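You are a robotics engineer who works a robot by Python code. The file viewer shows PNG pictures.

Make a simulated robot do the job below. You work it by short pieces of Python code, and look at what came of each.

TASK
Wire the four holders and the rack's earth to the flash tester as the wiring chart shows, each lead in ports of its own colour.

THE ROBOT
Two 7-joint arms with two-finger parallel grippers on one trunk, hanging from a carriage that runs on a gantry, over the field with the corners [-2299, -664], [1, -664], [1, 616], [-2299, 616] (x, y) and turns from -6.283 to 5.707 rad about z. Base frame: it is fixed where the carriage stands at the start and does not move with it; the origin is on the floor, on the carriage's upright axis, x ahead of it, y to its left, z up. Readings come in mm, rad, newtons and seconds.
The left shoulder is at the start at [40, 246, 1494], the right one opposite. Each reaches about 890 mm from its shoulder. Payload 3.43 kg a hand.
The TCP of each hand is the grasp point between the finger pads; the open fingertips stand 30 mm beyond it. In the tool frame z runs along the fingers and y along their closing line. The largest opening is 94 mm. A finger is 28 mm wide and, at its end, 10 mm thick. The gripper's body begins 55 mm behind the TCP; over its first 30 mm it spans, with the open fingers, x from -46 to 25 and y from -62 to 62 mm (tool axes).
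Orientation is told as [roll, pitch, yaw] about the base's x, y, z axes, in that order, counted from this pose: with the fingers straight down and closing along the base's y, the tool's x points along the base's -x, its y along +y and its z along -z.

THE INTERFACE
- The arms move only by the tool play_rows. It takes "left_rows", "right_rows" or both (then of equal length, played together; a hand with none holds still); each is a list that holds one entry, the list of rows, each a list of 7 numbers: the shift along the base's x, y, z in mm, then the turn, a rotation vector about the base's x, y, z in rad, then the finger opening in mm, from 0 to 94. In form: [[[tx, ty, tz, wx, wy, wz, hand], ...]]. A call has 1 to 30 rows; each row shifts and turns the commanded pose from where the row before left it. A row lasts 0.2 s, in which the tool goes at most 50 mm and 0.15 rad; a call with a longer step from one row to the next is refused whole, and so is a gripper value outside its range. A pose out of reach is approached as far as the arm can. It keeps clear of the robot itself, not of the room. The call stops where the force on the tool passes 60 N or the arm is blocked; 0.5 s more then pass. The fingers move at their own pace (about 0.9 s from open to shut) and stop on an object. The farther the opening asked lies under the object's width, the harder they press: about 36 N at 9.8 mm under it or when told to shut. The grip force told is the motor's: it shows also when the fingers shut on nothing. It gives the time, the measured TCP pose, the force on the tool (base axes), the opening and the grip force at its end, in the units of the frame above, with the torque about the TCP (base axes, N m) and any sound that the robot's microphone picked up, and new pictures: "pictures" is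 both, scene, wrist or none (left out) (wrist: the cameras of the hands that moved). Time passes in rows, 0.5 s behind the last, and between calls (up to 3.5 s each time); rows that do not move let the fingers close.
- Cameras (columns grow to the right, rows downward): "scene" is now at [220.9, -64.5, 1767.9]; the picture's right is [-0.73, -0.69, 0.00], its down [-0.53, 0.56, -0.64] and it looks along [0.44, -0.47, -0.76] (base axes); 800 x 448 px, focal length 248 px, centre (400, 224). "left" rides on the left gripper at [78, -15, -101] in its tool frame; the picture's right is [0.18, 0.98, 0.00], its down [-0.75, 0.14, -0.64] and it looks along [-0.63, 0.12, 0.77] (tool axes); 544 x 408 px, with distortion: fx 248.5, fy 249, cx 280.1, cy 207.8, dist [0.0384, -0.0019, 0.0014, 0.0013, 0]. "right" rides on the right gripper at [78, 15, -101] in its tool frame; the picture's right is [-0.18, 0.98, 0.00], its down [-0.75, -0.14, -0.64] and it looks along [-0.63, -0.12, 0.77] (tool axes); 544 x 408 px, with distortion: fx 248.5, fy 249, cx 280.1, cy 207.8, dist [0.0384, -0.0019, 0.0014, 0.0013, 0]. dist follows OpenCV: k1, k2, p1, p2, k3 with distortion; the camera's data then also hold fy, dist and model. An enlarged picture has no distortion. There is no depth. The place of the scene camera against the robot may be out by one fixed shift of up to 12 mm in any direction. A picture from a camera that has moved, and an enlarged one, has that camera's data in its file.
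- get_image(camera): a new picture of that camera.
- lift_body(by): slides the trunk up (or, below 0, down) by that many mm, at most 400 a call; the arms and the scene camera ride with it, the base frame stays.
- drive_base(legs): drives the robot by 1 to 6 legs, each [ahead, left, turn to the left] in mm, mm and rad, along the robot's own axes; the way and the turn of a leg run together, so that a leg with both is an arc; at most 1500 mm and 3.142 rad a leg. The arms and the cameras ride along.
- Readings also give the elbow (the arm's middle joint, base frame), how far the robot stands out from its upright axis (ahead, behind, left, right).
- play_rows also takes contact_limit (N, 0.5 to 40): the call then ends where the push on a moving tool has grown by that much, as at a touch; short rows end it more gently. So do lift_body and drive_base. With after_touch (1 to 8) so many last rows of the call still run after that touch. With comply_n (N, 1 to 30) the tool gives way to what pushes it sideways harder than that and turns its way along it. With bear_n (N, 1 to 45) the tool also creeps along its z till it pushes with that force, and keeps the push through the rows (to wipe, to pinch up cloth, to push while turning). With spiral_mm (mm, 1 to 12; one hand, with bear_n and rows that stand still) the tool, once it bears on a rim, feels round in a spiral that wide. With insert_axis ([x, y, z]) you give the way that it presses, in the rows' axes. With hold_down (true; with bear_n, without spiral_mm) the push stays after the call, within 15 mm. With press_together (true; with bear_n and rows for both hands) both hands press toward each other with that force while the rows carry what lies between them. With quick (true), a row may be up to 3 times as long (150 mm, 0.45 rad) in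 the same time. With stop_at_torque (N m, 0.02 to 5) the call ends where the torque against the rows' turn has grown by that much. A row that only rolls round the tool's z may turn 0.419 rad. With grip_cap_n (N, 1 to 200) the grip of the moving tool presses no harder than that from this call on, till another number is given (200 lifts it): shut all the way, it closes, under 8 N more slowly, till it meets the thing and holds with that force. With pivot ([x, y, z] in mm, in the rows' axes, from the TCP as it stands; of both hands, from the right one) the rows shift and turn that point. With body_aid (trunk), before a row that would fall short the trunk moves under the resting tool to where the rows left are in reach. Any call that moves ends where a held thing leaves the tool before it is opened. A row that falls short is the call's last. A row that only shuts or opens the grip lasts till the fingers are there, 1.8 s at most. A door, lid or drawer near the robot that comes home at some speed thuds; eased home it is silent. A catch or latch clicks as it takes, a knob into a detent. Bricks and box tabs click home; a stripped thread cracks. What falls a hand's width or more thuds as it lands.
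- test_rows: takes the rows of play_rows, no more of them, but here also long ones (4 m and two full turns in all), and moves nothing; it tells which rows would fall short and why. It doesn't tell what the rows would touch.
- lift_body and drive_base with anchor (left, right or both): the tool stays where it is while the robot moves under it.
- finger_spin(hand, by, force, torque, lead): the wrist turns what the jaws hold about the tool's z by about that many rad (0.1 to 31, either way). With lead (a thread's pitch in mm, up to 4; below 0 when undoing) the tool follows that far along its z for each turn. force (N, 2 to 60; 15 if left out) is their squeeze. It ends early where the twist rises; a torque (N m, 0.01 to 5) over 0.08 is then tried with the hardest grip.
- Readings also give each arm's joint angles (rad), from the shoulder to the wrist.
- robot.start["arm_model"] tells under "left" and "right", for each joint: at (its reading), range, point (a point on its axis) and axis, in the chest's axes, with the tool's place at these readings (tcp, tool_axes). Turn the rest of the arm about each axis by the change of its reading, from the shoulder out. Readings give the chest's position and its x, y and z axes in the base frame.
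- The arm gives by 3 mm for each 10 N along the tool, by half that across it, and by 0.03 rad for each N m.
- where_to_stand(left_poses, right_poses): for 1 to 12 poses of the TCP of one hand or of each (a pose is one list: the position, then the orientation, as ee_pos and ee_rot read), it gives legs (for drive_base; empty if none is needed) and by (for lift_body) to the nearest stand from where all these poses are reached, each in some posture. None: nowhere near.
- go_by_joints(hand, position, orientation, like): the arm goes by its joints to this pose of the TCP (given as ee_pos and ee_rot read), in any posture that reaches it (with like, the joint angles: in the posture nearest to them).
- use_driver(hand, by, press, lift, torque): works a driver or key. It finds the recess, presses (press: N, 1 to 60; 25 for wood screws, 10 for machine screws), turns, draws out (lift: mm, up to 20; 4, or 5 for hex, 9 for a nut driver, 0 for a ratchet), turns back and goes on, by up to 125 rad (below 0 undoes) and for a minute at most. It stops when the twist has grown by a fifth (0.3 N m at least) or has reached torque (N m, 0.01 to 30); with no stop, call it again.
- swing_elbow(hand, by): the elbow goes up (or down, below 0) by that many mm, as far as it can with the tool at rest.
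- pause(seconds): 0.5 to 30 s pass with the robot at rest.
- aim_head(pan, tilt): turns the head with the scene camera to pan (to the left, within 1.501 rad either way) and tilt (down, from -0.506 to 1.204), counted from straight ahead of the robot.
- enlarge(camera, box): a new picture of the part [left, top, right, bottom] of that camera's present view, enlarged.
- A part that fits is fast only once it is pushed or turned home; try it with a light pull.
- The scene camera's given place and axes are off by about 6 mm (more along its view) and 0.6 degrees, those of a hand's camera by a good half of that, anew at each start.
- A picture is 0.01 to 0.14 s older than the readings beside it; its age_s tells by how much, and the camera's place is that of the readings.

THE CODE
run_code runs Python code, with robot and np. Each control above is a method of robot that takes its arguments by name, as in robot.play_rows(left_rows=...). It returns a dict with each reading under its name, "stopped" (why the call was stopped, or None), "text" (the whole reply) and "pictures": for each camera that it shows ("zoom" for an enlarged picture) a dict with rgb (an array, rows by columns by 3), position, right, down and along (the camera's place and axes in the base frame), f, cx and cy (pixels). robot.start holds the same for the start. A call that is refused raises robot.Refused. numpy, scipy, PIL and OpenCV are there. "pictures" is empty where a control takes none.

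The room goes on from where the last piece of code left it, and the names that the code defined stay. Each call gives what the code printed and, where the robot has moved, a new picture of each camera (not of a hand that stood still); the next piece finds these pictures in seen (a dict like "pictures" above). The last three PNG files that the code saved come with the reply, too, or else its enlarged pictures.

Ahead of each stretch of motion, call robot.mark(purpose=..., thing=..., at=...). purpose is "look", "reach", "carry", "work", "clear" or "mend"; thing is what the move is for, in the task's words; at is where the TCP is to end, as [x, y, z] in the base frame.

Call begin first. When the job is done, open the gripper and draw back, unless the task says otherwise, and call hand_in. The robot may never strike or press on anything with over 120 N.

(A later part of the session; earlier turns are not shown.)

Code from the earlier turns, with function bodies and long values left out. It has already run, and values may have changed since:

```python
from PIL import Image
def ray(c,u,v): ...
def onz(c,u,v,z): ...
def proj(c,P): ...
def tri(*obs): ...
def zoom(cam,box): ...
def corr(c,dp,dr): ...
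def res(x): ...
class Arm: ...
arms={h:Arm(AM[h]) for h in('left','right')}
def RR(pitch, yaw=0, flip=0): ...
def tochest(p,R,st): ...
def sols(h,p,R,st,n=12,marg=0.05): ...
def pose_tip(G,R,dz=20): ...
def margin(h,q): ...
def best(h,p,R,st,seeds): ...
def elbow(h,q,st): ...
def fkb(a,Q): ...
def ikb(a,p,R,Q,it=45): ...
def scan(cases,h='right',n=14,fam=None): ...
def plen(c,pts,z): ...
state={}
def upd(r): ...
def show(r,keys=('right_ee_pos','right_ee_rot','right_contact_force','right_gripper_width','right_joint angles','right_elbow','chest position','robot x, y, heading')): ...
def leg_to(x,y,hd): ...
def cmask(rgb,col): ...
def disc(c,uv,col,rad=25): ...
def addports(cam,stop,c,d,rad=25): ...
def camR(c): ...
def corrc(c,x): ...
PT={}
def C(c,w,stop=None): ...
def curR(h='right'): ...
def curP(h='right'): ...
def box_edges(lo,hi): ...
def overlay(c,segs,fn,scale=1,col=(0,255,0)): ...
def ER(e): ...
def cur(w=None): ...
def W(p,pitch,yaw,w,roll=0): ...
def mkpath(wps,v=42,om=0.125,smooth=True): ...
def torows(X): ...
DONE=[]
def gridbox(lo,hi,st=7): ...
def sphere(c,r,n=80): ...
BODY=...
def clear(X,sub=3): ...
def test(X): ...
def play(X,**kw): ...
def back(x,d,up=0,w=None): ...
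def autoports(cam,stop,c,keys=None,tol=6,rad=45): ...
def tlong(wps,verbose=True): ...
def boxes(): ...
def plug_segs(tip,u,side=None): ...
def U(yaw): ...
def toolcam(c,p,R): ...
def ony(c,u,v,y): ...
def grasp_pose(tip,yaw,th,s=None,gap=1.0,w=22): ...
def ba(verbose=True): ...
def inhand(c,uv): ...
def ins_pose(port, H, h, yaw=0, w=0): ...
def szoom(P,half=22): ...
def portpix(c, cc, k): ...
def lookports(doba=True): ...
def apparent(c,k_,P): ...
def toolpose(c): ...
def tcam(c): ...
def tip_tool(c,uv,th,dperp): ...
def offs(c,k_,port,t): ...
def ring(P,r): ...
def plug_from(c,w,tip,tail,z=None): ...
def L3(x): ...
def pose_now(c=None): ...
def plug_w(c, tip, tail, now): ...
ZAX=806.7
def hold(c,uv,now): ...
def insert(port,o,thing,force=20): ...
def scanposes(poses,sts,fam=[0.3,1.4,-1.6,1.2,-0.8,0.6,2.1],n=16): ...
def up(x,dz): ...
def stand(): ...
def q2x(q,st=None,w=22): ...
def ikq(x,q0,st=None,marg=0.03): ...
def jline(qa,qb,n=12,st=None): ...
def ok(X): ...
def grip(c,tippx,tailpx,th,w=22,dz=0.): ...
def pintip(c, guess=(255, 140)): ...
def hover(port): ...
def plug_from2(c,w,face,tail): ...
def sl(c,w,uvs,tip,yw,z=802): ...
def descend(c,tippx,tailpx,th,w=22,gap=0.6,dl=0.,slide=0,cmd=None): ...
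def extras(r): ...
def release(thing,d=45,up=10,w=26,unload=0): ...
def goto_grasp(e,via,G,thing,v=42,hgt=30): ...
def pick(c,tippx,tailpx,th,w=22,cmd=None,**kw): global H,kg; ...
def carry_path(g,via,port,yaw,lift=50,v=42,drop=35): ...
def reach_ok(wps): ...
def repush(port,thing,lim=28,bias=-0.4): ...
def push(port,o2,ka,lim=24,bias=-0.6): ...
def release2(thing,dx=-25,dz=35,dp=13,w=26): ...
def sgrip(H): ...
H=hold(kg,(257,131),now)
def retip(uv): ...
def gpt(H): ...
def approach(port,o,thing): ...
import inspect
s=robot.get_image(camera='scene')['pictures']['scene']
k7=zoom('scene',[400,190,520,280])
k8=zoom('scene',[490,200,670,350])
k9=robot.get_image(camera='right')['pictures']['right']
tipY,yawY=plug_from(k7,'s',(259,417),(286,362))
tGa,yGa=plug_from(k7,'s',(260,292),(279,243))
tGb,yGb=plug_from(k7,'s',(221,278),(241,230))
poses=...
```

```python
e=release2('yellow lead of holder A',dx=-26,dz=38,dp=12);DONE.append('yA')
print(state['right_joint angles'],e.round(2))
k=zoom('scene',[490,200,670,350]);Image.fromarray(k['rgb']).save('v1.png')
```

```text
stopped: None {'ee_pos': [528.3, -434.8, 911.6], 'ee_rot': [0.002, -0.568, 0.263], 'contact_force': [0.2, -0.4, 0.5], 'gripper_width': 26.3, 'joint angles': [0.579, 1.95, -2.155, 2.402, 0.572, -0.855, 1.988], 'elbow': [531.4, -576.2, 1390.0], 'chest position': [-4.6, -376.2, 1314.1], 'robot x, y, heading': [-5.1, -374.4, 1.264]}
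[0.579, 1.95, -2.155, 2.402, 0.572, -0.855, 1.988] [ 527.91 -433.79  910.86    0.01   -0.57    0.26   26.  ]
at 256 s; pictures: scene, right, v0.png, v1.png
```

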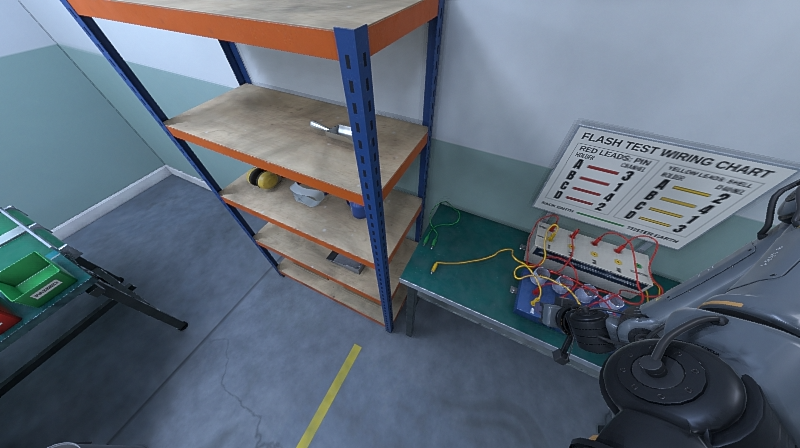

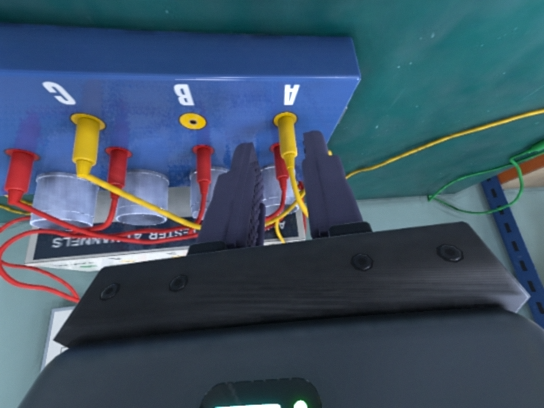

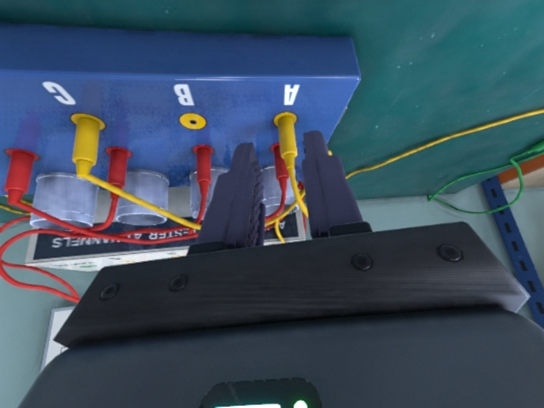

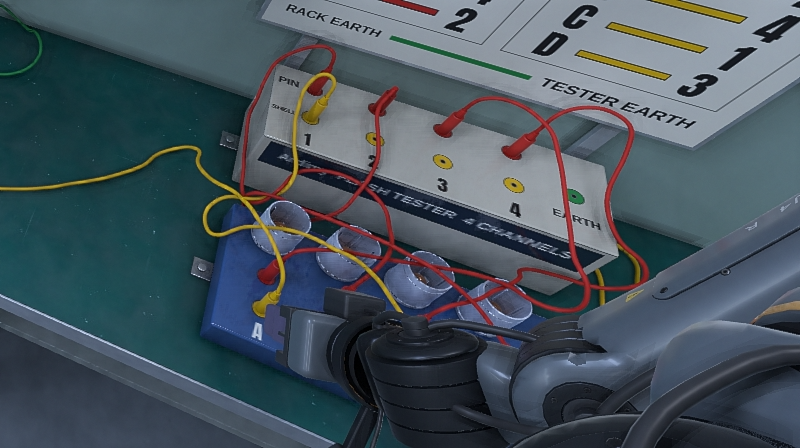

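```python
G=grasp_pose(tipY,yawY,45)
robot.mark(purpose='reach',thing='yellow lead, plug for channel 2',at=L3(G))
r=upd(robot.drive_base(legs=[leg_to(-2,-262,72)]));show(r)
s=r['pictures']['scene'];u=proj(C(s,'s'),tipY);print(u)
k7=zoom('scene',[u[0]-40,u[1]-45,u[0]+56,u[1]+9]);Image.fromarray(k7['rgb']).save('v1.png')
u=proj(C(s,'s'),PT['y2']);print(u);SB=[u[0]-70,u[1]-50,u[0]+90,u[1]+70]
k8=zoom('scene',SB);Image.fromarray(k8['rgb']).save('v2.png')
```

```text
stopped: None {'ee_pos': [529.7, -329.1, 911.0], 'ee_rot': [0.002, -0.57, 0.25], 'contact_force': [-0.3, -0.5, 0.2], 'gripper_width': 26.3, 'joint angles': [0.579, 1.95, -2.157, 2.402, 0.574, -0.855, 1.988], 'elbow': [529.2, -471.3, 1386.1], 'chest position': [-2.5, -265.0, 1313.4], 'robot x, y, heading': [-0.1, -264.5, 1.247]}
[459.69 286.62]
[605.85 257.63]
at 257 s; pictures: scene, right, left, v1.png, v2.png
```

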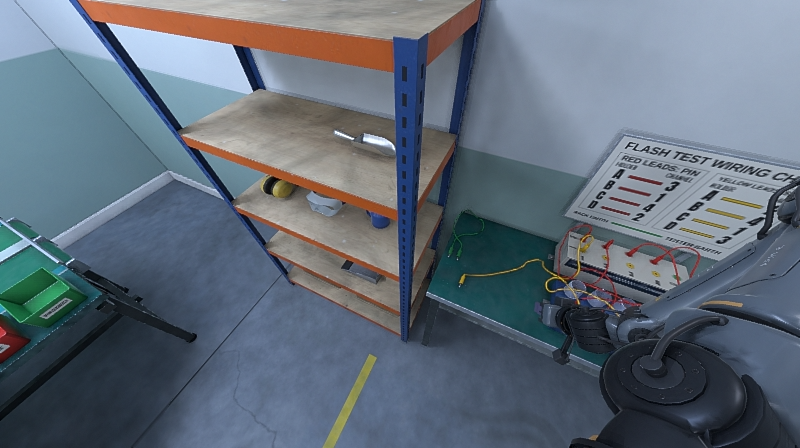

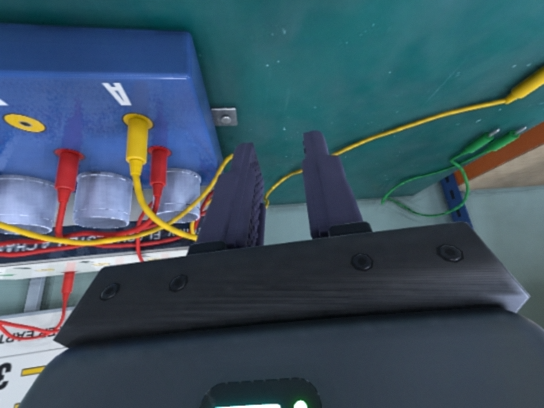

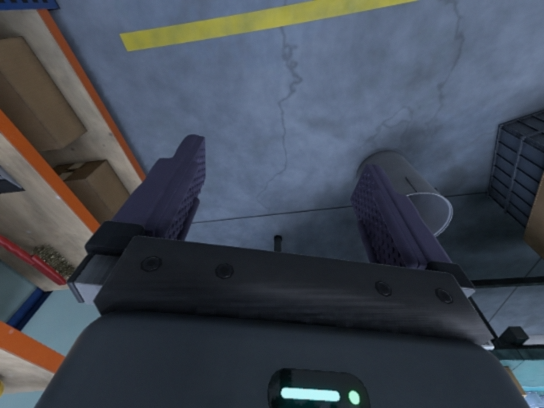

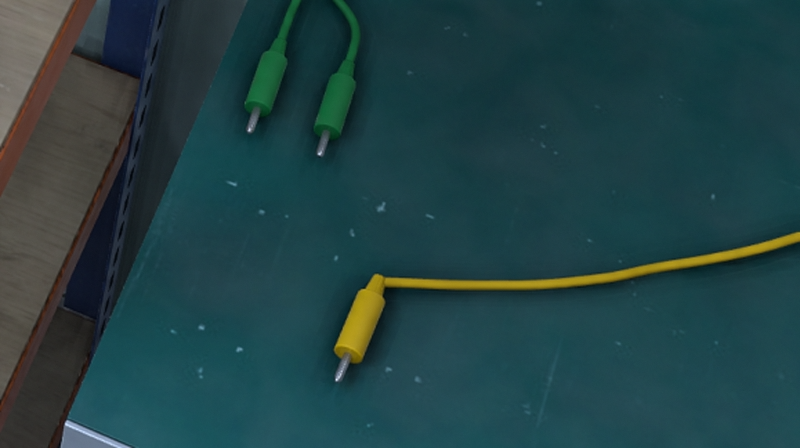

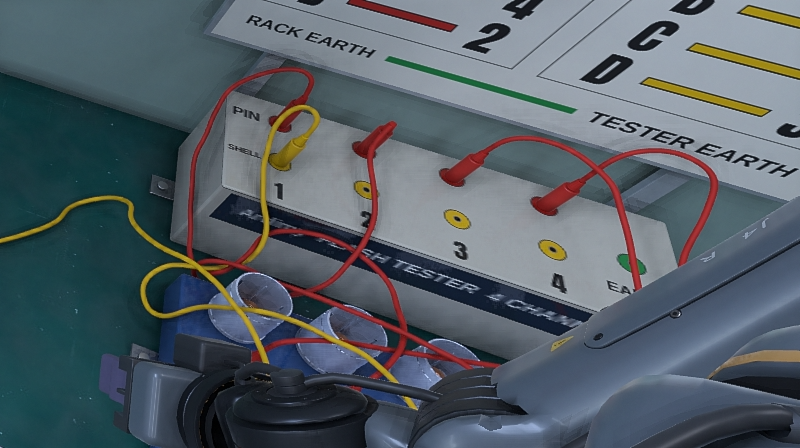

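```python
tipY,yawY=plug_from(k7,'s',(338,380),(378,275))
def curve3d(c1,p1,c2,p2,w1='s',w2='s'):
    a=C(c1,w1);b=C(c2,w2);p2=np.array(p2,float);t=np.linspace(0,len(p2)-1,200);q=np.c_[np.interp(t,range(len(p2)),p2[:,0]),np.interp(t,range(len(p2)),p2[:,1])]
    R2=[ray(b,*x) for x in q]
    for uv in p1:
        o,d=ray(a,*uv);best=None
        for o2,d2 in R2:
            A=np.c_[d,-d2];s_,*_=np.linalg.lstsq(A,o2-o,rcond=None);P1=o+d*s_[0];P2=o2+d2*s_[1];e_=np.linalg.norm(P1-P2)
            if best is None or e_<best[0]: best=(e_,(P1+P2)/2)
        print(uv,best[1].round(0),round(best[0],1))
def redline(c,y0,y1,x0,x1,step=10):
    g=c['rgb'].astype(int);m=(g[...,0]>g[...,1]+45)&(g[...,0]>g[...,2]+35)&(abs(g[...,1]-g[...,2])<30)
    return [(float(np.nonzero(m[y,x0:x1])[0].mean()+x0),y) for y in range(y0,y1,step) if m[y,x0:x1].any()]
l1=redline(k,120,170,365,395,8);l2=redline(k8,160,232,360,390,6);print(l1,l2)
curve3d(k,l1+[(360,190),(345,210)],k8,[(393,124),(378,140)]+l2+[(355,258),(330,283),(300,292)])
print(PT['y2'])
e=pose_now();e[6]=22;G=grasp_pose(tipY,yawY,45)
via=[W([535,-230,905],15,6,22),W([555,-120,885],42,yawY,22)]
print(reach_ok([e]+via+[up(G,30),G]))
```

```text
tip [548.9 -90.5 806.7] len 53.6 yaw -1.4
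[(376.5, 120), (377.0, 128), (377.5, 136), (378.0, 144), (378.0, 152), (376.5, 160), (373.5, 168)] [(369.5, 160), (370.0, 166), (371.0, 172), (372.0, 178), (373.0, 184), (373.5, 190), (374.5, 196), (374.5, 202), (374.5, 208), (374.0, 214), (372.5, 220), (371.0, 226)]
(376.5, 120) [ 806. -478.  922.] 0.1
(377.0, 128) [ 795. -480.  921.] 0.1
(377.5, 136) [ 786. -482.  919.] 0.1
(378.0, 144) [ 778. -484.  916.] 0.1
(378.0, 152) [ 771. -487.  910.] 0.1
(376.5, 160) [ 764. -488.  906.] 0.2
(373.5, 168) [ 754. -487.  902.] 0.6
(360, 190) [ 722. -477.  899.] 0.6
(345, 210) [ 720. -480.  861.] 0.7
[ 799.42 -487.39  899.68]
(True, 'every row is in reach')
at 257 s; pictures: scene
```

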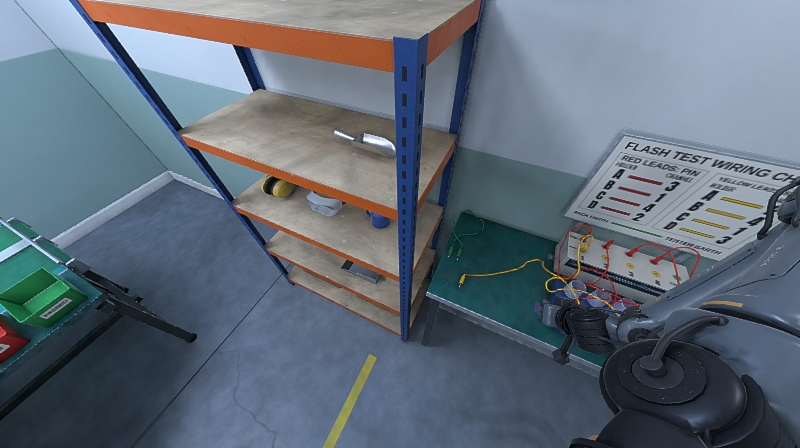

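```python
X,k1,k5=goto_grasp(e,via,G,'yellow lead, plug for channel 2')
print(tri([(C(k,'s'),(375,140)),(C(k8,'s'),(366,189))]) if False else '')
```

```text
rows 15 {}
every row is in reach
stopped: None {'ee_pos': [598.0, -91.1, 863.5], 'ee_rot': [0.001, 0.785, -0.024], 'contact_force': [0.5, 0.2, -0.2], 'gripper_width': 22.3, 'joint angles': [1.124, 0.993, -1.876, 0.702, -1.482, 0.984, 2.337], 'elbow': [557.3, -213.7, 1214.6], 'chest position': [-2.5, -264.8, 1313.0], 'robot x, y, heading': [-0.1, -264.1, 1.247]}
  off [0.6 0.6 1.5] [ 0. -0.  0.]
at 261 s; pictures: scene, right, v1.png, v2.png
```

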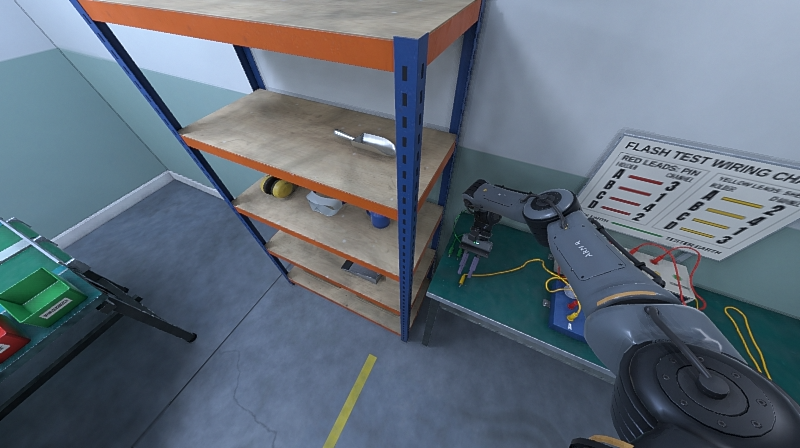

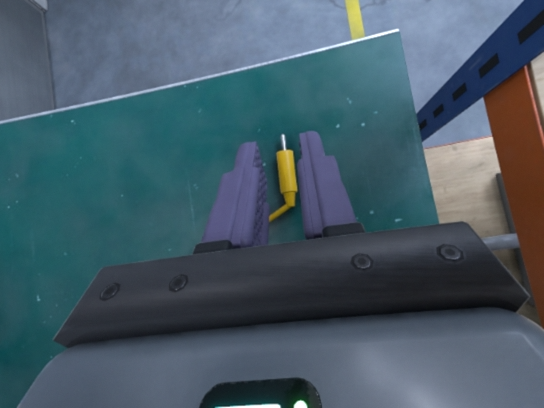

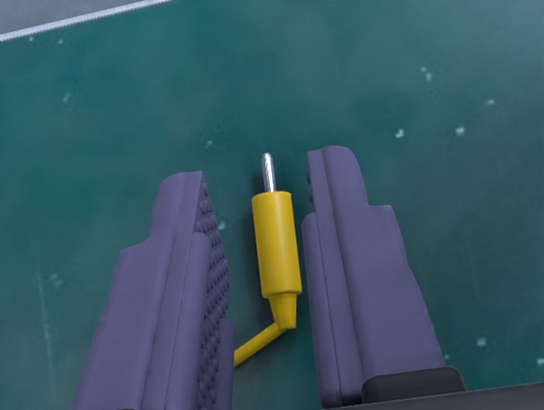

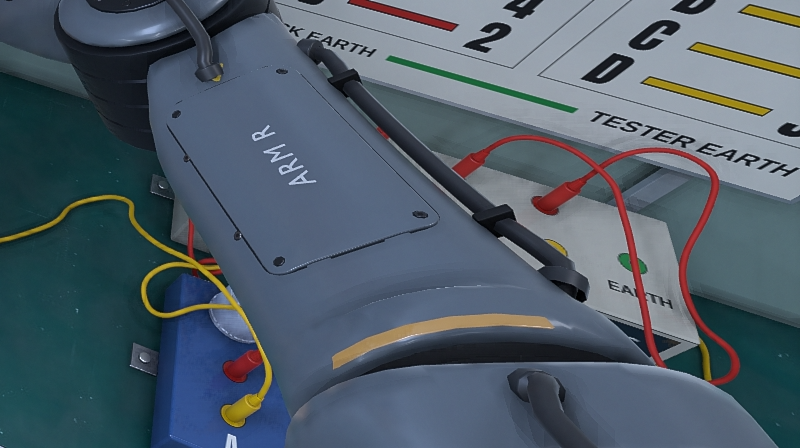

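```python
g=pick(k1,(266,153),(286,327),45,cmd=X[-1]);print(sgrip(H))
```

```text
tip [548.3 -90.6 806.7] len 52.8 yaw -2.6
every row is in reach {('fing', 'bench'): 0.6}
stopped: None {'ee_pos': [596.1, -92.7, 831.1], 'ee_rot': [-0.001, 0.786, -0.043], 'contact_force': [-0.6, 0.1, 1.7], 'gripper_width': 22.4, 'joint angles': [1.11, 0.96, -2.023, 0.709, -1.253, 1.107, 2.492], 'elbow': [551.6, -210.1, 1204.0], 'chest position': [-2.3, -264.9, 1313.5], 'robot x, y, heading': [-0.1, -264.1, 1.247]}
  off [-0.7  0.1 -0.5] [-0.  0.  0.]
left over [0.2 1.7 0.6] force [-0.6, 0.1, 1.7]
stopped: None {'ee_pos': [596.4, -92.5, 831.1], 'ee_rot': [0.0, 0.787, -0.044], 'contact_force': [-1.4, -0.6, 3.6], 'gripper_width': 10.7, 'joint angles': [1.11, 0.956, -2.03, 0.703, -1.253, 1.114, 2.491], 'elbow': [551.2, -206.5, 1206.7], 'chest position': [-2.4, -264.9, 1313.6], 'robot x, y, heading': [-0.1, -264.1, 1.247]}
t [17.2  0.1 51.6] s 23.6 th 45.1
23.588273909729548
at 263 s; pictures: scene, right, v1.png, v2.png
```

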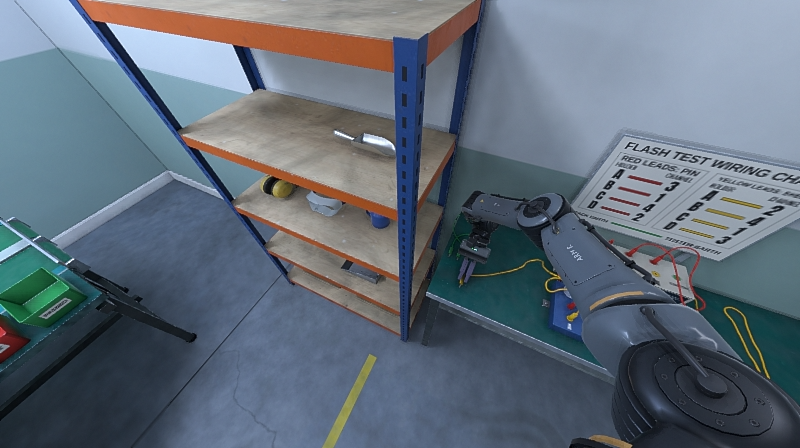

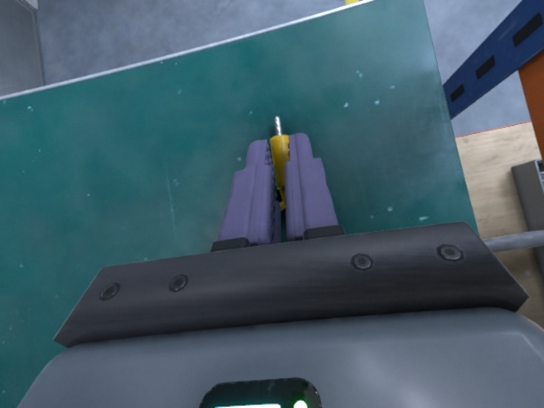

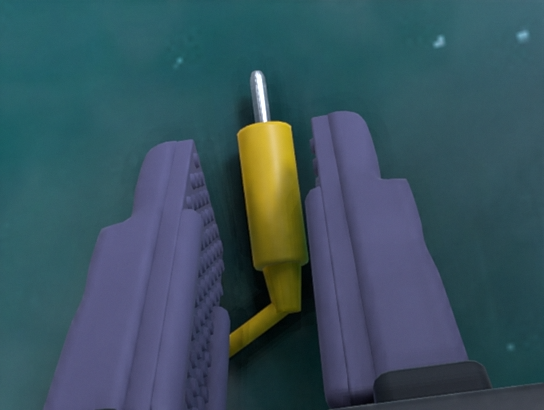

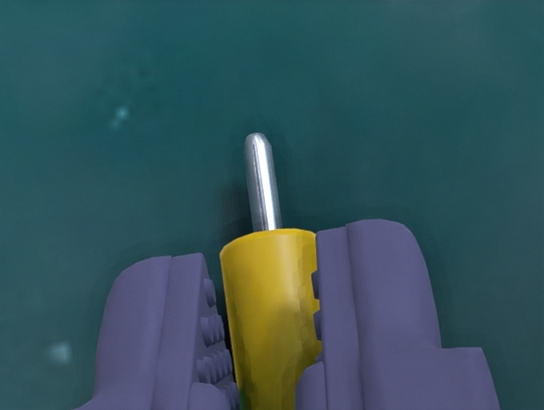

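```python
I=ins_pose('y2',H,7,0);I[1]-=15;E=ins_pose('y2',H,-13.7,0);print(I.round(1),clear([E]))
via=[W([600,-250,935],15,0,0),W([650,-460,995],-30,0,0)]
X=mkpath([g,up(g,50)]+via+[up(I,35),I],v=[22,42,42,35,15]);test(X)
if ok(X):
    robot.mark(purpose='carry',thing='yellow lead to tester channel 2',at=L3(E));r=play(X);o,k5=hover('y2')
    kk=zoom('right',[200,50,360,170]);Image.fromarray(kk['rgb']).save('v2.png')
```

```text
[ 775.1 -502.5  955.3    0.    -0.8    0.     0. ] {('fing', 'tester'): 3.8}
test: every row is in reach
rows 21 clear {('fing', 'bench'): -0.0}
stopped: None {'ee_pos': [775.0, -500.6, 955.0], 'ee_rot': [0.001, -0.779, -0.001], 'contact_force': [0.7, 0.6, -0.1], 'gripper_width': 10.7, 'joint angles': [1.07, 2.265, -2.203, 1.754, 0.082, -0.353, 2.224], 'elbow': [449.0, -560.4, 1392.0], 'chest position': [-1.7, -264.1, 1314.0], 'robot x, y, heading': [-0.1, -264.1, 1.247]}
  off [-0.1  1.9 -0.3] [ 0.    0.01 -0.  ]
ports seen {'y3': ([-2.5, -0.1], 1.05), 'gT': ([-4.2, -0.3], 0.9), 'y4': ([-2.7, -0.1], 1.04)}
[ 0.47 -0.09  0.42 -0.01  0.64 -0.09] offset [-0.53 14.34 -6.57] tip px [256.18 183.98]
at 267 s; pictures: scene, right, v0.png, v1.png, v2.png
```

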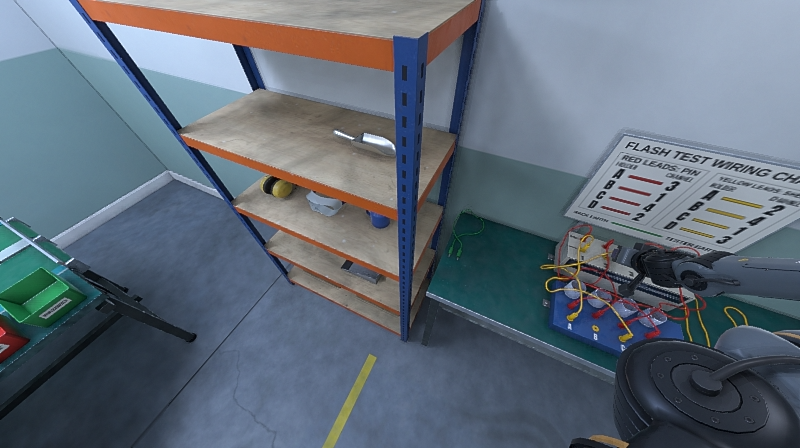

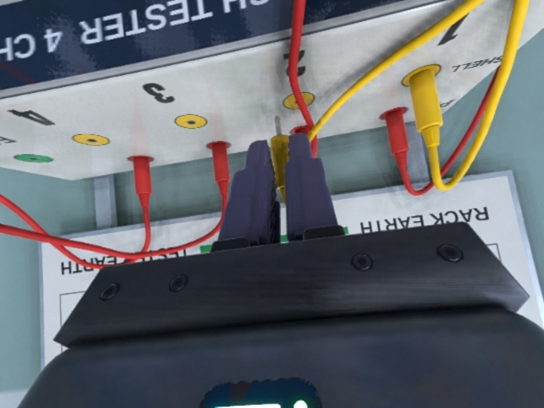

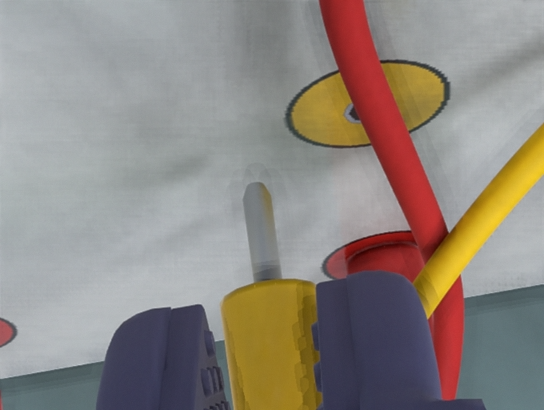

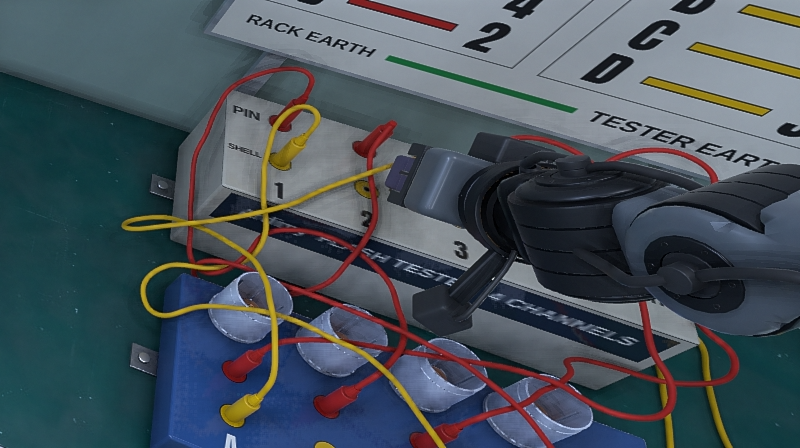

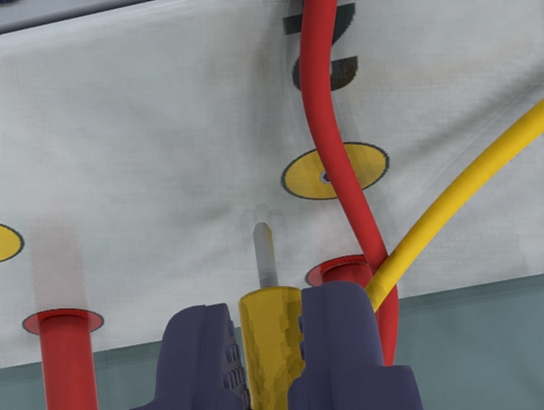

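```python
l2=redline(k8,160,232,360,390,6)
curve3d(kk,[(320,5),(315,50),(322,120),(340,175),(362,220),(378,250),(390,320),(387,360)],k8,[(393,124),(378,140)]+l2+[(355,258),(330,283),(300,292)],'r','s')
print(PT['y2'],PT['r2'], onz(C(k8,'s'),366,189,PT['y2'][2]))
```

```text
(320, 5) [ 755. -488.  901.] 0.4
(315, 50) [ 762. -489.  902.] 0.1
(322, 120) [ 773. -489.  906.] 0.0
(340, 175) [ 782. -488.  909.] 0.0
(362, 220) [ 791. -485.  913.] 0.1
(378, 250) [ 797. -483.  916.] 0.0
(390, 320) [ 822. -482.  920.] 0.2
(387, 360) [ 832. -483.  925.] 0.1
[ 799.38 -487.42  899.69] [ 845.49 -487.52  899.69] [ 799.41 -487.47  899.69]
at 267 s; pictures: none, as the robot has not moved
```

```python
e_=curP()+o-[0,0,13.7];robot.mark(purpose='work',thing='yellow lead into tester channel 2',at=L3(e_))
r=play([[-0.2,2.5,-4.2,0,0,0,0],[-0.1,3.5,-1.4,0,0,0,0],[0,4.2,0,0,0,0,0],[0,4.2,0,0,0,0,0]])
k_,pc=lookports();o2=offs(pc,k_,'y2',H['t']);print(o2.round(1));ka=zoom('right',[240,80,320,160]);Image.fromarray(ka['rgb']).save('v0.png')
kk=zoom('right',[200,50,360,170]);Image.fromarray(kk['rgb']).save('v1.png')
```

```text
stopped: None {'ee_pos': [776.4, -487.9, 948.4], 'ee_rot': [0.0, -0.778, 0.0], 'contact_force': [-0.3, -0.7, -0.2], 'gripper_width': 10.7, 'joint angles': [1.079, 2.243, -2.196, 1.763, 0.066, -0.384, 2.232], 'elbow': [455.7, -560.0, 1387.2], 'chest position': [-1.7, -264.1, 1314.0], 'robot x, y, heading': [-0.1, -264.1, 1.247]}
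ports seen {'y3': ([-0.9, 1.2], 1.04), 'y4': ([-0.7, 1.7], 1.0)}
[-0.4  0.7 -0.9]
at 268 s; pictures: scene, right, v0.png, v1.png
```

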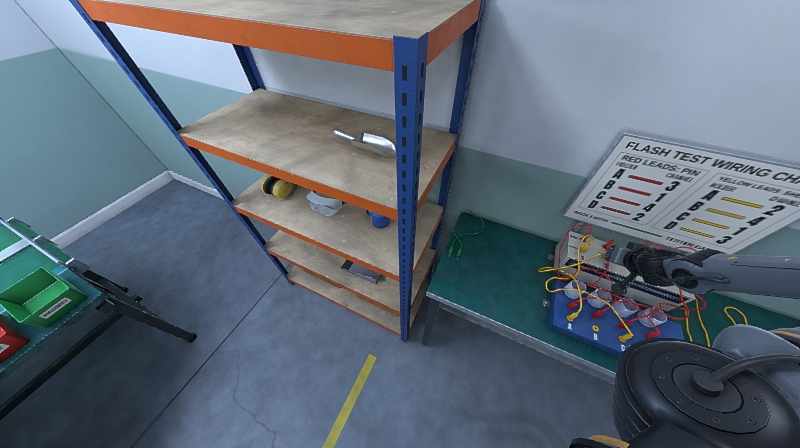

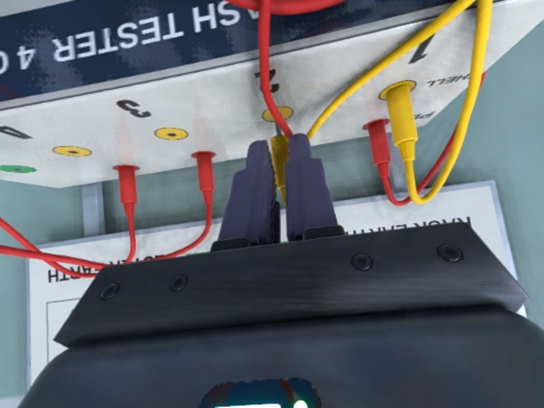

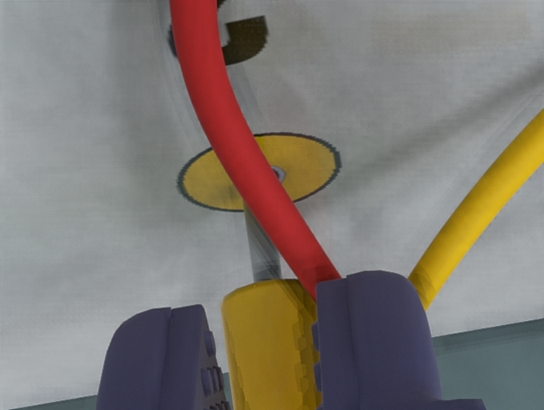

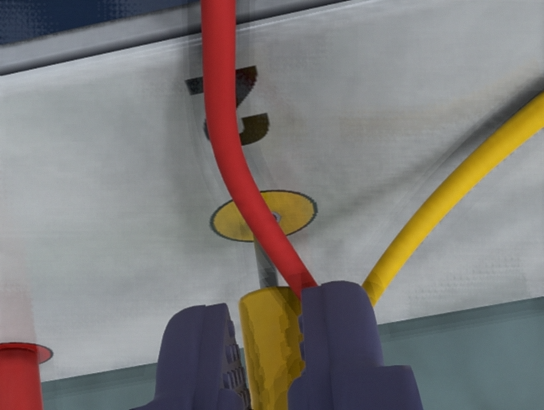

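```python
cc=C(ka,'r',k_)
for P in [(762,-489,902),(773,-489,906),(782,-488,909),(791,-485,913),(797,-483,916),(805,-482,918)]: print(P,proj(cc,np.array(P,float)).round(0),proj(cc,np.array(P,float)+[0,3,0]).round(0))
print(proj(cc,PT['y2']))
kz=zoom('right',[265,105,315,155]);Image.fromarray(kz['rgb']).save('v0.png')
k5=zoom('scene',[585,235,645,275]);Image.fromarray(k5['rgb']).save('v1.png')
```

```text
(762, -489, 902) [187.  12.] [220.   5.]
(773, -489, 906) [214. 117.] [245. 111.]
(782, -488, 909) [243. 186.] [272. 181.]
(791, -485, 913) [288. 253.] [315. 248.]
(797, -483, 916) [315. 296.] [341. 291.]
(805, -482, 918) [332. 334.] [357. 330.]
[260.4  174.48]
at 268 s; pictures: v0.png, v1.png
```

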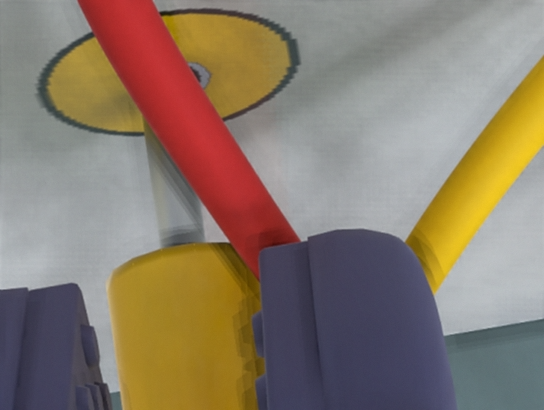

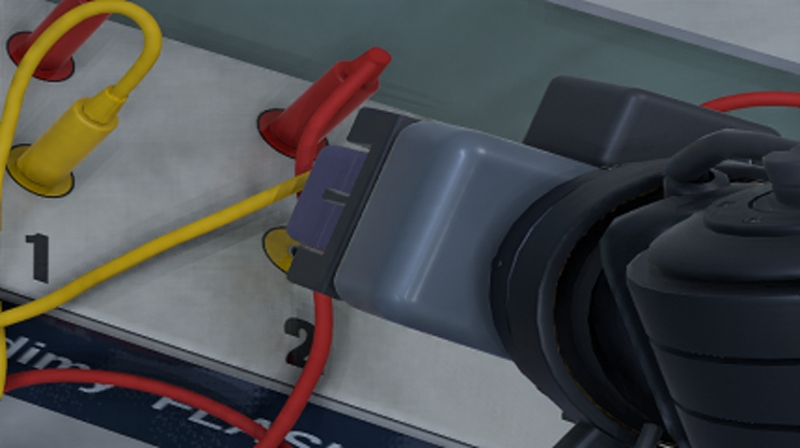

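```python
o3=o2.copy();o3[:2]=[0,0.4];r=push('y2',o3,ka)
kz=zoom('right',[235,80,335,160]);Image.fromarray(kz['rgb']).save('v1.png')
```

```text
stopped: stopped in row 11 (right hand): the force on the tool changed by as much as was asked; the commanded pose now lies on the row's line, as far along as the tool got {'ee_pos': [775.3, -487.1, 934.3], 'ee_rot': [0.002, -0.801, -0.002], 'contact_force': [1.9, -0.5, 1.7], 'gripper_width': 10.7, 'joint angles': [1.117, 2.211, -2.267, 1.744, 0.129, -0.417, 2.218], 'elbow': [457.2, -560.2, 1375.3], 'chest position': [-1.2, -264.3, 1313.7], 'robot x, y, heading': [-0.0, -264.2, 1.247]}
['heard: snap']
tip - port [  0.2   0.1 -13.8]
at 271 s; pictures: scene, right, v0.png, v1.png
```

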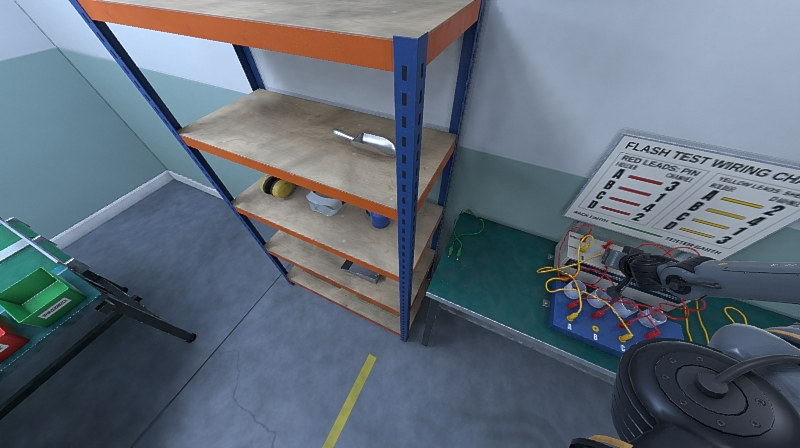

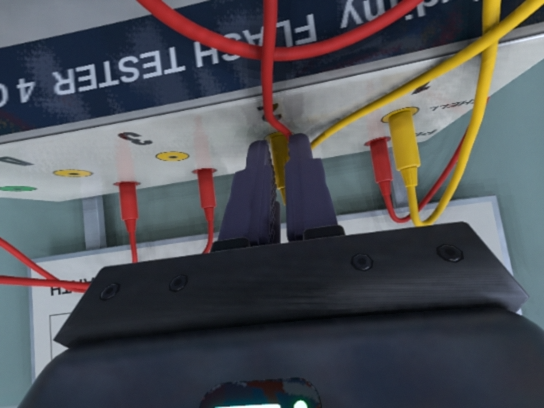

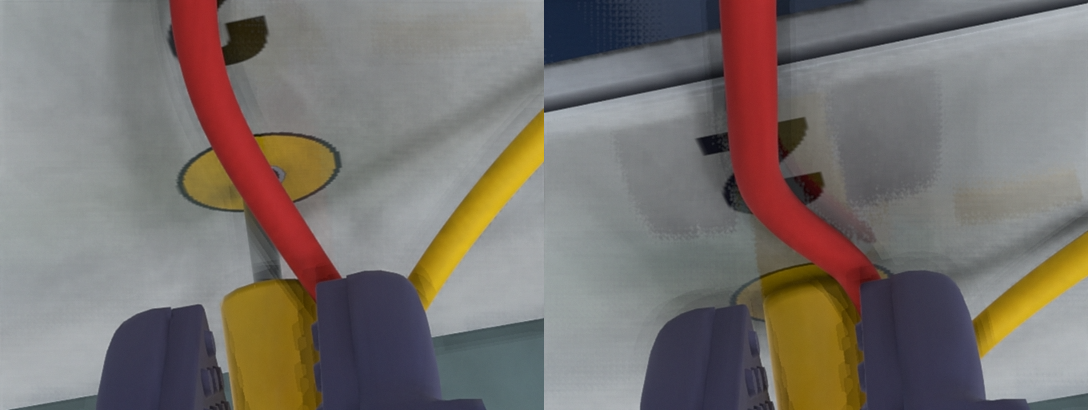

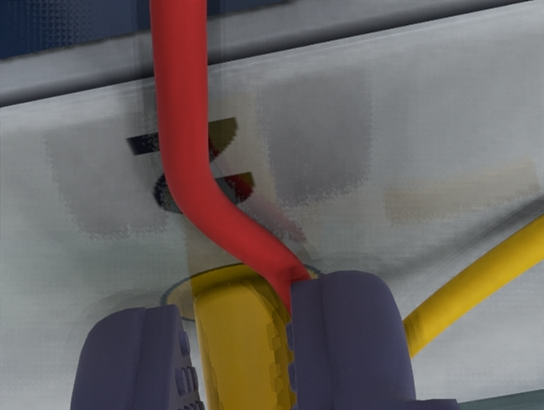

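```python
c0=pose_now();c0[6]=26;e1=back(c0,45,10);e=W([690,-478,1020],-15,0,24)
X=mkpath([c0,e1,e],v=[22,35]);test(X);assert ok(X)
robot.mark(purpose='clear',thing='yellow lead in channel 2',at=L3(e))
r=play([[0,0,0,0,0,0,26]]+torows(X));DONE.append('y2')
k=zoom('scene',[500,215,700,355]);Image.fromarray(k['rgb']).save('v0.png')
kG=zoom('scene',[430,200,530,270]);Image.fromarray(kG['rgb']).save('v1.png')
```

```text
test: every row is in reach
rows 9 clear {('fing', 'tester'): 3.4}
stopped: None {'ee_pos': [688.6, -476.7, 1019.7], 'ee_rot': [0.003, -0.24, -0.003], 'contact_force': [0.3, 0.5, -0.3], 'gripper_width': 23.7, 'joint angles': [0.747, 2.417, -1.752, 1.922, -0.496, 0.131, 2.461], 'elbow': [428.4, -537.7, 1481.2], 'chest position': [-1.7, -264.2, 1314.0], 'robot x, y, heading': [-0.1, -264.1, 1.247]}
at 274 s; pictures: scene, right, v0.png, v1.png
```

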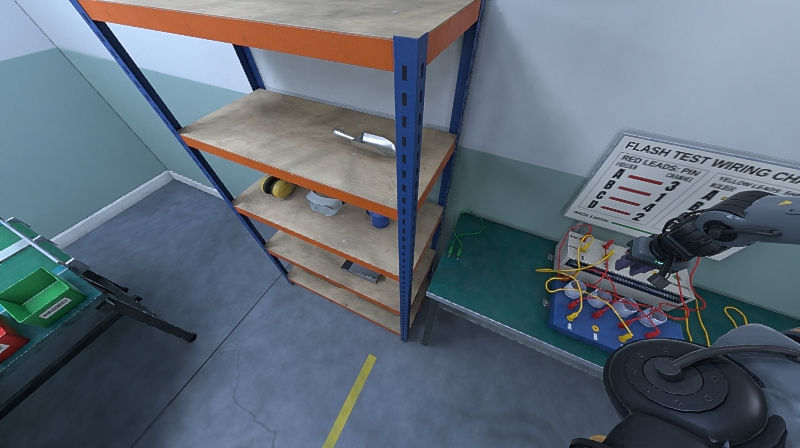

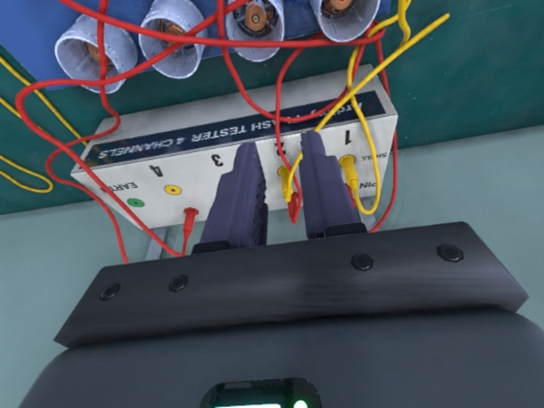

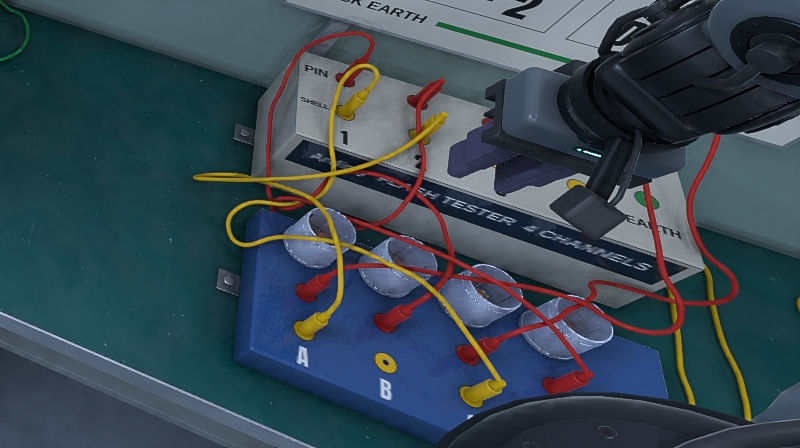

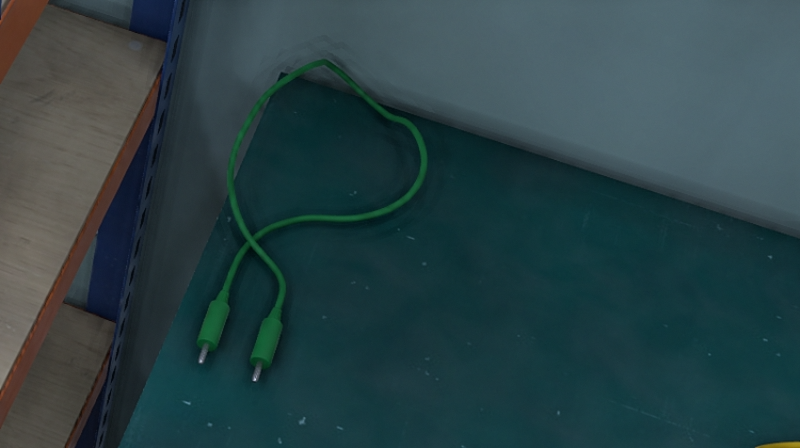

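```python
tGa,yGa=plug_from(kG,'s',(255,381),(278,306));tGb,yGb=plug_from(kG,'s',(201,362),(226,289))
cab=[(278,306),(283,285),(272,263),(250,240),(236,210),(231,180),(238,145),(255,110),(285,80),(325,62),(360,92),(385,115),(410,125),(424,160),(415,190),(385,210),(350,219),(300,219),(265,230),(240,255),(226,289)]
Pc=np.array([onz(C(kG,'s'),*u,802) for u in cab]);print(Pc[:,:2].round(0).tolist(),np.linalg.norm(np.diff(Pc,axis=0),axis=1).sum())
poses={'d70':grasp_pose(np.array([650,-110,ZAX]),-70,45),'d80':grasp_pose(np.array([650,-110,ZAX]),-85,45),'d50':grasp_pose(np.array([650,-110,ZAX]),-50,45)}
import itertools
scanposes(poses,[(cy,z,hd) for cy in(-260,-100,60) for z in (1317,) for hd in(0,30,55,80)],fam=None,n=30)
```

```text
tip [649.1 -52.  806.7] len 55.9 yaw 3.1
tip [648.2 -19.9 806.7] len 55.5 yaw 2.8
[[708.0, -49.0], [724.0, -47.0], [737.0, -36.0], [749.0, -19.0], [767.0, -4.0], [789.0, 6.0], [819.0, 11.0], [853.0, 10.0], [887.0, -0.0], [915.0, -20.0], [898.0, -48.0], [885.0, -69.0], [883.0, -86.0], [857.0, -101.0], [831.0, -102.0], [807.0, -88.0], [791.0, -70.0], [777.0, -42.0], [760.0, -25.0], [735.0, -17.0], [707.0, -17.0]] 527.4139937475612
(-260, 1317, 0) d70:-9.00[1.1, -0.3, -2.4, -0.0, -0.0, 1.3, -1.9] d80:-9.00[1.0, -0.4, 0.8, 0.3, 0.0, -1.2, 1.3] d50:-9.00
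(-260, 1317, 30) d70:0.59[1.2, 0.5, -2.0, 0.6, -0.4, 0.9, -2.4] d80:0.72[1.1, 0.7, -1.7, 1.0, -0.5, 0.5, -2.3] d50:-9.00
(-260, 1317, 55) d70:0.73[1.0, 1.2, -1.8, 1.2, -0.2, 0.7, -2.3] d80:0.80[0.9, 1.3, -1.8, 1.4, -0.0, 0.4, -2.1] d50:0.48
(-260, 1317, 80) d70:0.68[0.2, 1.6, -1.7, 1.3, 0.8, 0.6, -1.8] d80:0.65[0.3, 1.6, -1.9, 1.5, 0.8, 0.3, -1.7] d50:0.94
(-100, 1317, 0) d70:-9.00[1.1, -0.1, -2.4, -0.1, -0.0, 1.5, -2.1] d80:-9.00[0.8, -0.3, 0.8, 0.7, -0.0, -1.5, 1.2] d50:-9.00
(-100, 1317, 30) d70:0.51[1.2, 0.8, -2.0, 0.9, -0.4, 0.9, -2.5] d80:0.67[1.1, 1.0, -1.9, 1.2, -0.3, 0.6, -2.3] d50:-9.00
(-100, 1317, 55) d70:0.67[0.7, 1.5, -1.8, 1.2, -0.0, 0.8, -2.3] d80:0.93[0.5, 1.5, -1.6, 1.4, 0.2, 0.6, -2.1] d50:0.37
(-100, 1317, 80) d70:0.23[2.3, 1.8, 2.1, 1.0, 1.2, 0.7, -1.6] d80:0.19[2.3, 1.7, 2.0, 1.2, 1.3, 0.3, -1.5] d50:0.40
(60, 1317, 0) d70:-9.00[1.0, 0.0, -2.3, -0.2, -0.0, 1.7, -2.2] d80:-9.00[-1.5, 2.6, -0.3, -0.3, 1.8, 0.1, -0.2] d50:-9.00
(60, 1317, 30) d70:0.37[1.2, 1.0, -2.2, 0.8, -0.2, 1.2, -2.5] d80:0.57[1.1, 1.2, -1.9, 1.0, -0.2, 0.9, -2.4] d50:-9.00
(60, 1317, 55) d70:0.88[-0.1, 1.4, -1.3, 0.9, 0.6, 1.1, -2.1] d80:0.68[-0.5, 1.5, -1.1, 1.1, 0.8, 0.8, -1.8] d50:0.61
(60, 1317, 80) d70:0.20[-0.8, 1.0, -0.2, 0.3, -0.9, 1.5, 2.8] d80:0.13[-0.9, 0.9, 0.3, 0.3, -1.3, 1.2, 2.6] d50:0.31
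at 274 s; pictures: none, as the robot has not moved
```

```python
PK=np.array([530,-285,ZAX])
poses={'Ga':grasp_pose(tGa,yGa,44),'Gb':grasp_pose(tGb,yGb,44),'Gaup':up(grasp_pose(tGa,yGa,44),35),'Gbup':up(grasp_pose(tGb,yGb,44),35),'Gb-15':grasp_pose(tGb+[0,-10,0],-15,44),'park':grasp_pose(PK,15,44)}
scanposes(poses,[(-120,1314,80),(-80,1314,80),(-40,1314,80),(-80,1314,86),(-120,1314,86),(-80,1340,80),(-80,1340,86)],fam=[0.4,1.3,-1.5,0.7,-1.,1.2,2.5])
poses={'park':grasp_pose(PK,15,44),'park-15':grasp_pose(PK,-15,44),'gR':ins_pose('gR',H,-13.7,0),'gT':ins_pose('gT',H,-13.7,0),'gR15':ins_pose('gR',H,-13.7,15),'gT15':ins_pose('gT',H,-13.7,15)}
scanposes(poses,[(-420,1314,72),(-470,1314,72),(-520,1314,72),(-470,1314,80),(-520,1314,80),(-560,1314,80)],fam=[0.8,1.7,-2.,1.6,0,0,2.2])
print(clear([grasp_pose(tGb,yGb,44)]))
```

```text
(-120, 1314, 80) Ga:0.17[0.9, 1.1, -2.4, 0.5, -0.7, 1.6, 2.6] Gb:0.16[0.9, 1.1, -2.4, 0.4, -0.7, 1.6, 2.7] Gaup:0.02 Gbup:0.01 Gb-15:0.30 park:0.65
(-80, 1314, 80) Ga:0.21[0.8, 1.2, -2.4, 0.5, -0.7, 1.5, 2.5] Gb:0.18[0.9, 1.1, -2.4, 0.5, -0.7, 1.6, 2.6] Gaup:0.05 Gbup:0.03 Gb-15:0.35 park:0.59
(-40, 1314, 80) Ga:0.27[0.7, 1.2, -2.3, 0.5, -0.7, 1.5, 2.5] Gb:0.23[0.8, 1.2, -2.3, 0.5, -0.7, 1.5, 2.5] Gaup:0.11 Gbup:0.07 Gb-15:0.37 park:0.50
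(-80, 1314, 86) Ga:0.47[0.6, 1.3, -2.1, 0.6, -0.7, 1.5, 2.5] Gb:0.41[0.7, 1.2, -2.2, 0.5, -0.7, 1.5, 2.6] Gaup:0.29 Gbup:0.23 Gb-15:0.37 park:0.24
(-120, 1314, 86) Ga:0.39[0.7, 1.2, -2.2, 0.5, -0.7, 1.5, 2.6] Gb:0.34[0.7, 1.2, -2.2, 0.5, -0.7, 1.6, 2.6] Gaup:0.20 Gbup:0.16 Gb-15:0.33 park:0.34
(-80, 1340, 80) Ga:0.31[0.7, 1.1, -2.2, 0.4, -0.5, 1.6, 2.7] Gb:0.24[0.7, 1.1, -2.3, 0.4, -0.5, 1.6, 2.8] Gaup:0.17 Gbup:0.14 Gb-15:0.23 park:0.63
(-80, 1340, 86) Ga:0.33[0.4, 1.2, -2.0, 0.4, -0.5, 1.6, 2.7] Gb:0.28[0.5, 1.2, -2.0, 0.4, -0.5, 1.6, 2.7] Gaup:0.44 Gbup:0.37 Gb-15:0.25 park:0.35
(-420, 1314, 72) park:0.27[1.3, 1.0, -2.2, 0.9, -1.2, 1.0, 2.4] park-15:0.22[0.5, 1.3, -1.2, 1.2, -1.2, 0.8, 2.8] gR:0.06 gT:0.39 gR15:-0.08 gT15:0.40
(-470, 1314, 72) park:0.21[1.3, 0.8, -2.4, 0.8, -1.2, 1.2, 2.4] park-15:0.20[0.7, 1.2, -1.3, 1.0, -1.2, 0.8, 2.8] gR:0.11 gT:0.46 gR15:-0.04 gT15:0.52
(-520, 1314, 72) park:0.05[1.3, 0.7, -2.5, 0.6, -1.0, 1.4, 2.6] park-15:0.20[0.9, 1.1, -1.5, 0.9, -1.2, 0.8, 2.8] gR:0.19 gT:0.52 gR15:0.03 gT15:0.60
(-470, 1314, 80) park:0.30[1.2, 1.1, -2.2, 0.9, -1.2, 1.0, 2.4] park-15:0.20[0.1, 1.3, -0.7, 1.1, -1.2, 0.7, 2.8] gR:-0.03 gT:0.23 gR15:-0.14 gT15:0.26
(-520, 1314, 80) park:0.24[1.2, 0.9, -2.3, 0.7, -1.1, 1.2, 2.5] park-15:0.19[0.5, 1.3, -1.0, 1.0, -1.2, 0.8, 2.8] gR:0.02 gT:0.36 gR15:-0.12 gT15:0.40
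(-560, 1314, 80) park:0.11[1.2, 0.8, -2.5, 0.6, -1.0, 1.4, 2.6] park-15:0.19[0.7, 1.2, -1.2, 0.9, -1.2, 0.8, 2.8] gR:0.09 gT:0.42 gR15:-0.08 gT15:0.47
{('wrist', 'wall'): 0.1, ('wrist', 'shelf'): 12.0, ('fing', 'bench'): 1.0}
at 274 s; pictures: none, as the robot has not moved
```

```python
for k_n,v in BODY.items(): print(k_n,v.min(0),v.max(0))
print([a for a in dir(arms['right']) if not a.startswith('_')]);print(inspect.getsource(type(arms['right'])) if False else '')
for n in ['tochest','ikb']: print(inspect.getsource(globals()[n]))
for th in(38,40,42):
    print(th,clear([grasp_pose(tGb,yGb,th)]),clear([grasp_pose(tGb,-5,th)]),clear([grasp_pose(tGa,yGa,th)]))
```

```text
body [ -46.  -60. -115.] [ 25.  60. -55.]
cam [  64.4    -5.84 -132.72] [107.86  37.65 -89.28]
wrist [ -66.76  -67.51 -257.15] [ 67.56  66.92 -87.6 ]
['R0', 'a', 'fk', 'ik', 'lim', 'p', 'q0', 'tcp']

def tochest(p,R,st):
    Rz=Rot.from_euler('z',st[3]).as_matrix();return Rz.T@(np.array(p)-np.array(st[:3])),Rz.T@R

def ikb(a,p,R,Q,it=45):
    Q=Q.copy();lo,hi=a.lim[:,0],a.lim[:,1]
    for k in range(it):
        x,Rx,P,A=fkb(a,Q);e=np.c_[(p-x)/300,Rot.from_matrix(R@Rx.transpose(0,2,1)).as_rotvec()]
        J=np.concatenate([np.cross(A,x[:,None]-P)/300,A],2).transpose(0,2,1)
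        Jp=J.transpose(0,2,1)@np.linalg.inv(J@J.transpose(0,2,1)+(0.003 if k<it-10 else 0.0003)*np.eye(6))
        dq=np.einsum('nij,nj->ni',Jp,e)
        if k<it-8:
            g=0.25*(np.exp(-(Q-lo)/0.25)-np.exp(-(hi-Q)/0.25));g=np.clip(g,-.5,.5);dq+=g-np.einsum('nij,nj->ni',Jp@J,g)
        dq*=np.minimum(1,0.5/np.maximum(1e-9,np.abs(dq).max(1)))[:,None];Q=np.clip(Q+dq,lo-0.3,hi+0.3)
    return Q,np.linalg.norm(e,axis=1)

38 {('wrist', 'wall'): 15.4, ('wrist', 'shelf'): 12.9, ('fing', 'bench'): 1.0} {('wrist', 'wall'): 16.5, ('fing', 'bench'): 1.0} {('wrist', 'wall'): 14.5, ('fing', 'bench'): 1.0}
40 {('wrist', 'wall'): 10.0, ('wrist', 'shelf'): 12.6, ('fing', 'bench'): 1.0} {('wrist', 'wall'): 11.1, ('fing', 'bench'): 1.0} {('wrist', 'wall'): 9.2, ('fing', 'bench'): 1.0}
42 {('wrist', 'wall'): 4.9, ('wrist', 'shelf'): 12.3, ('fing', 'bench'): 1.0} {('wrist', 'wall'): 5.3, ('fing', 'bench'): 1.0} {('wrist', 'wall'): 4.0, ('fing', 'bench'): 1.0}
at 274 s; pictures: none, as the robot has not moved
```

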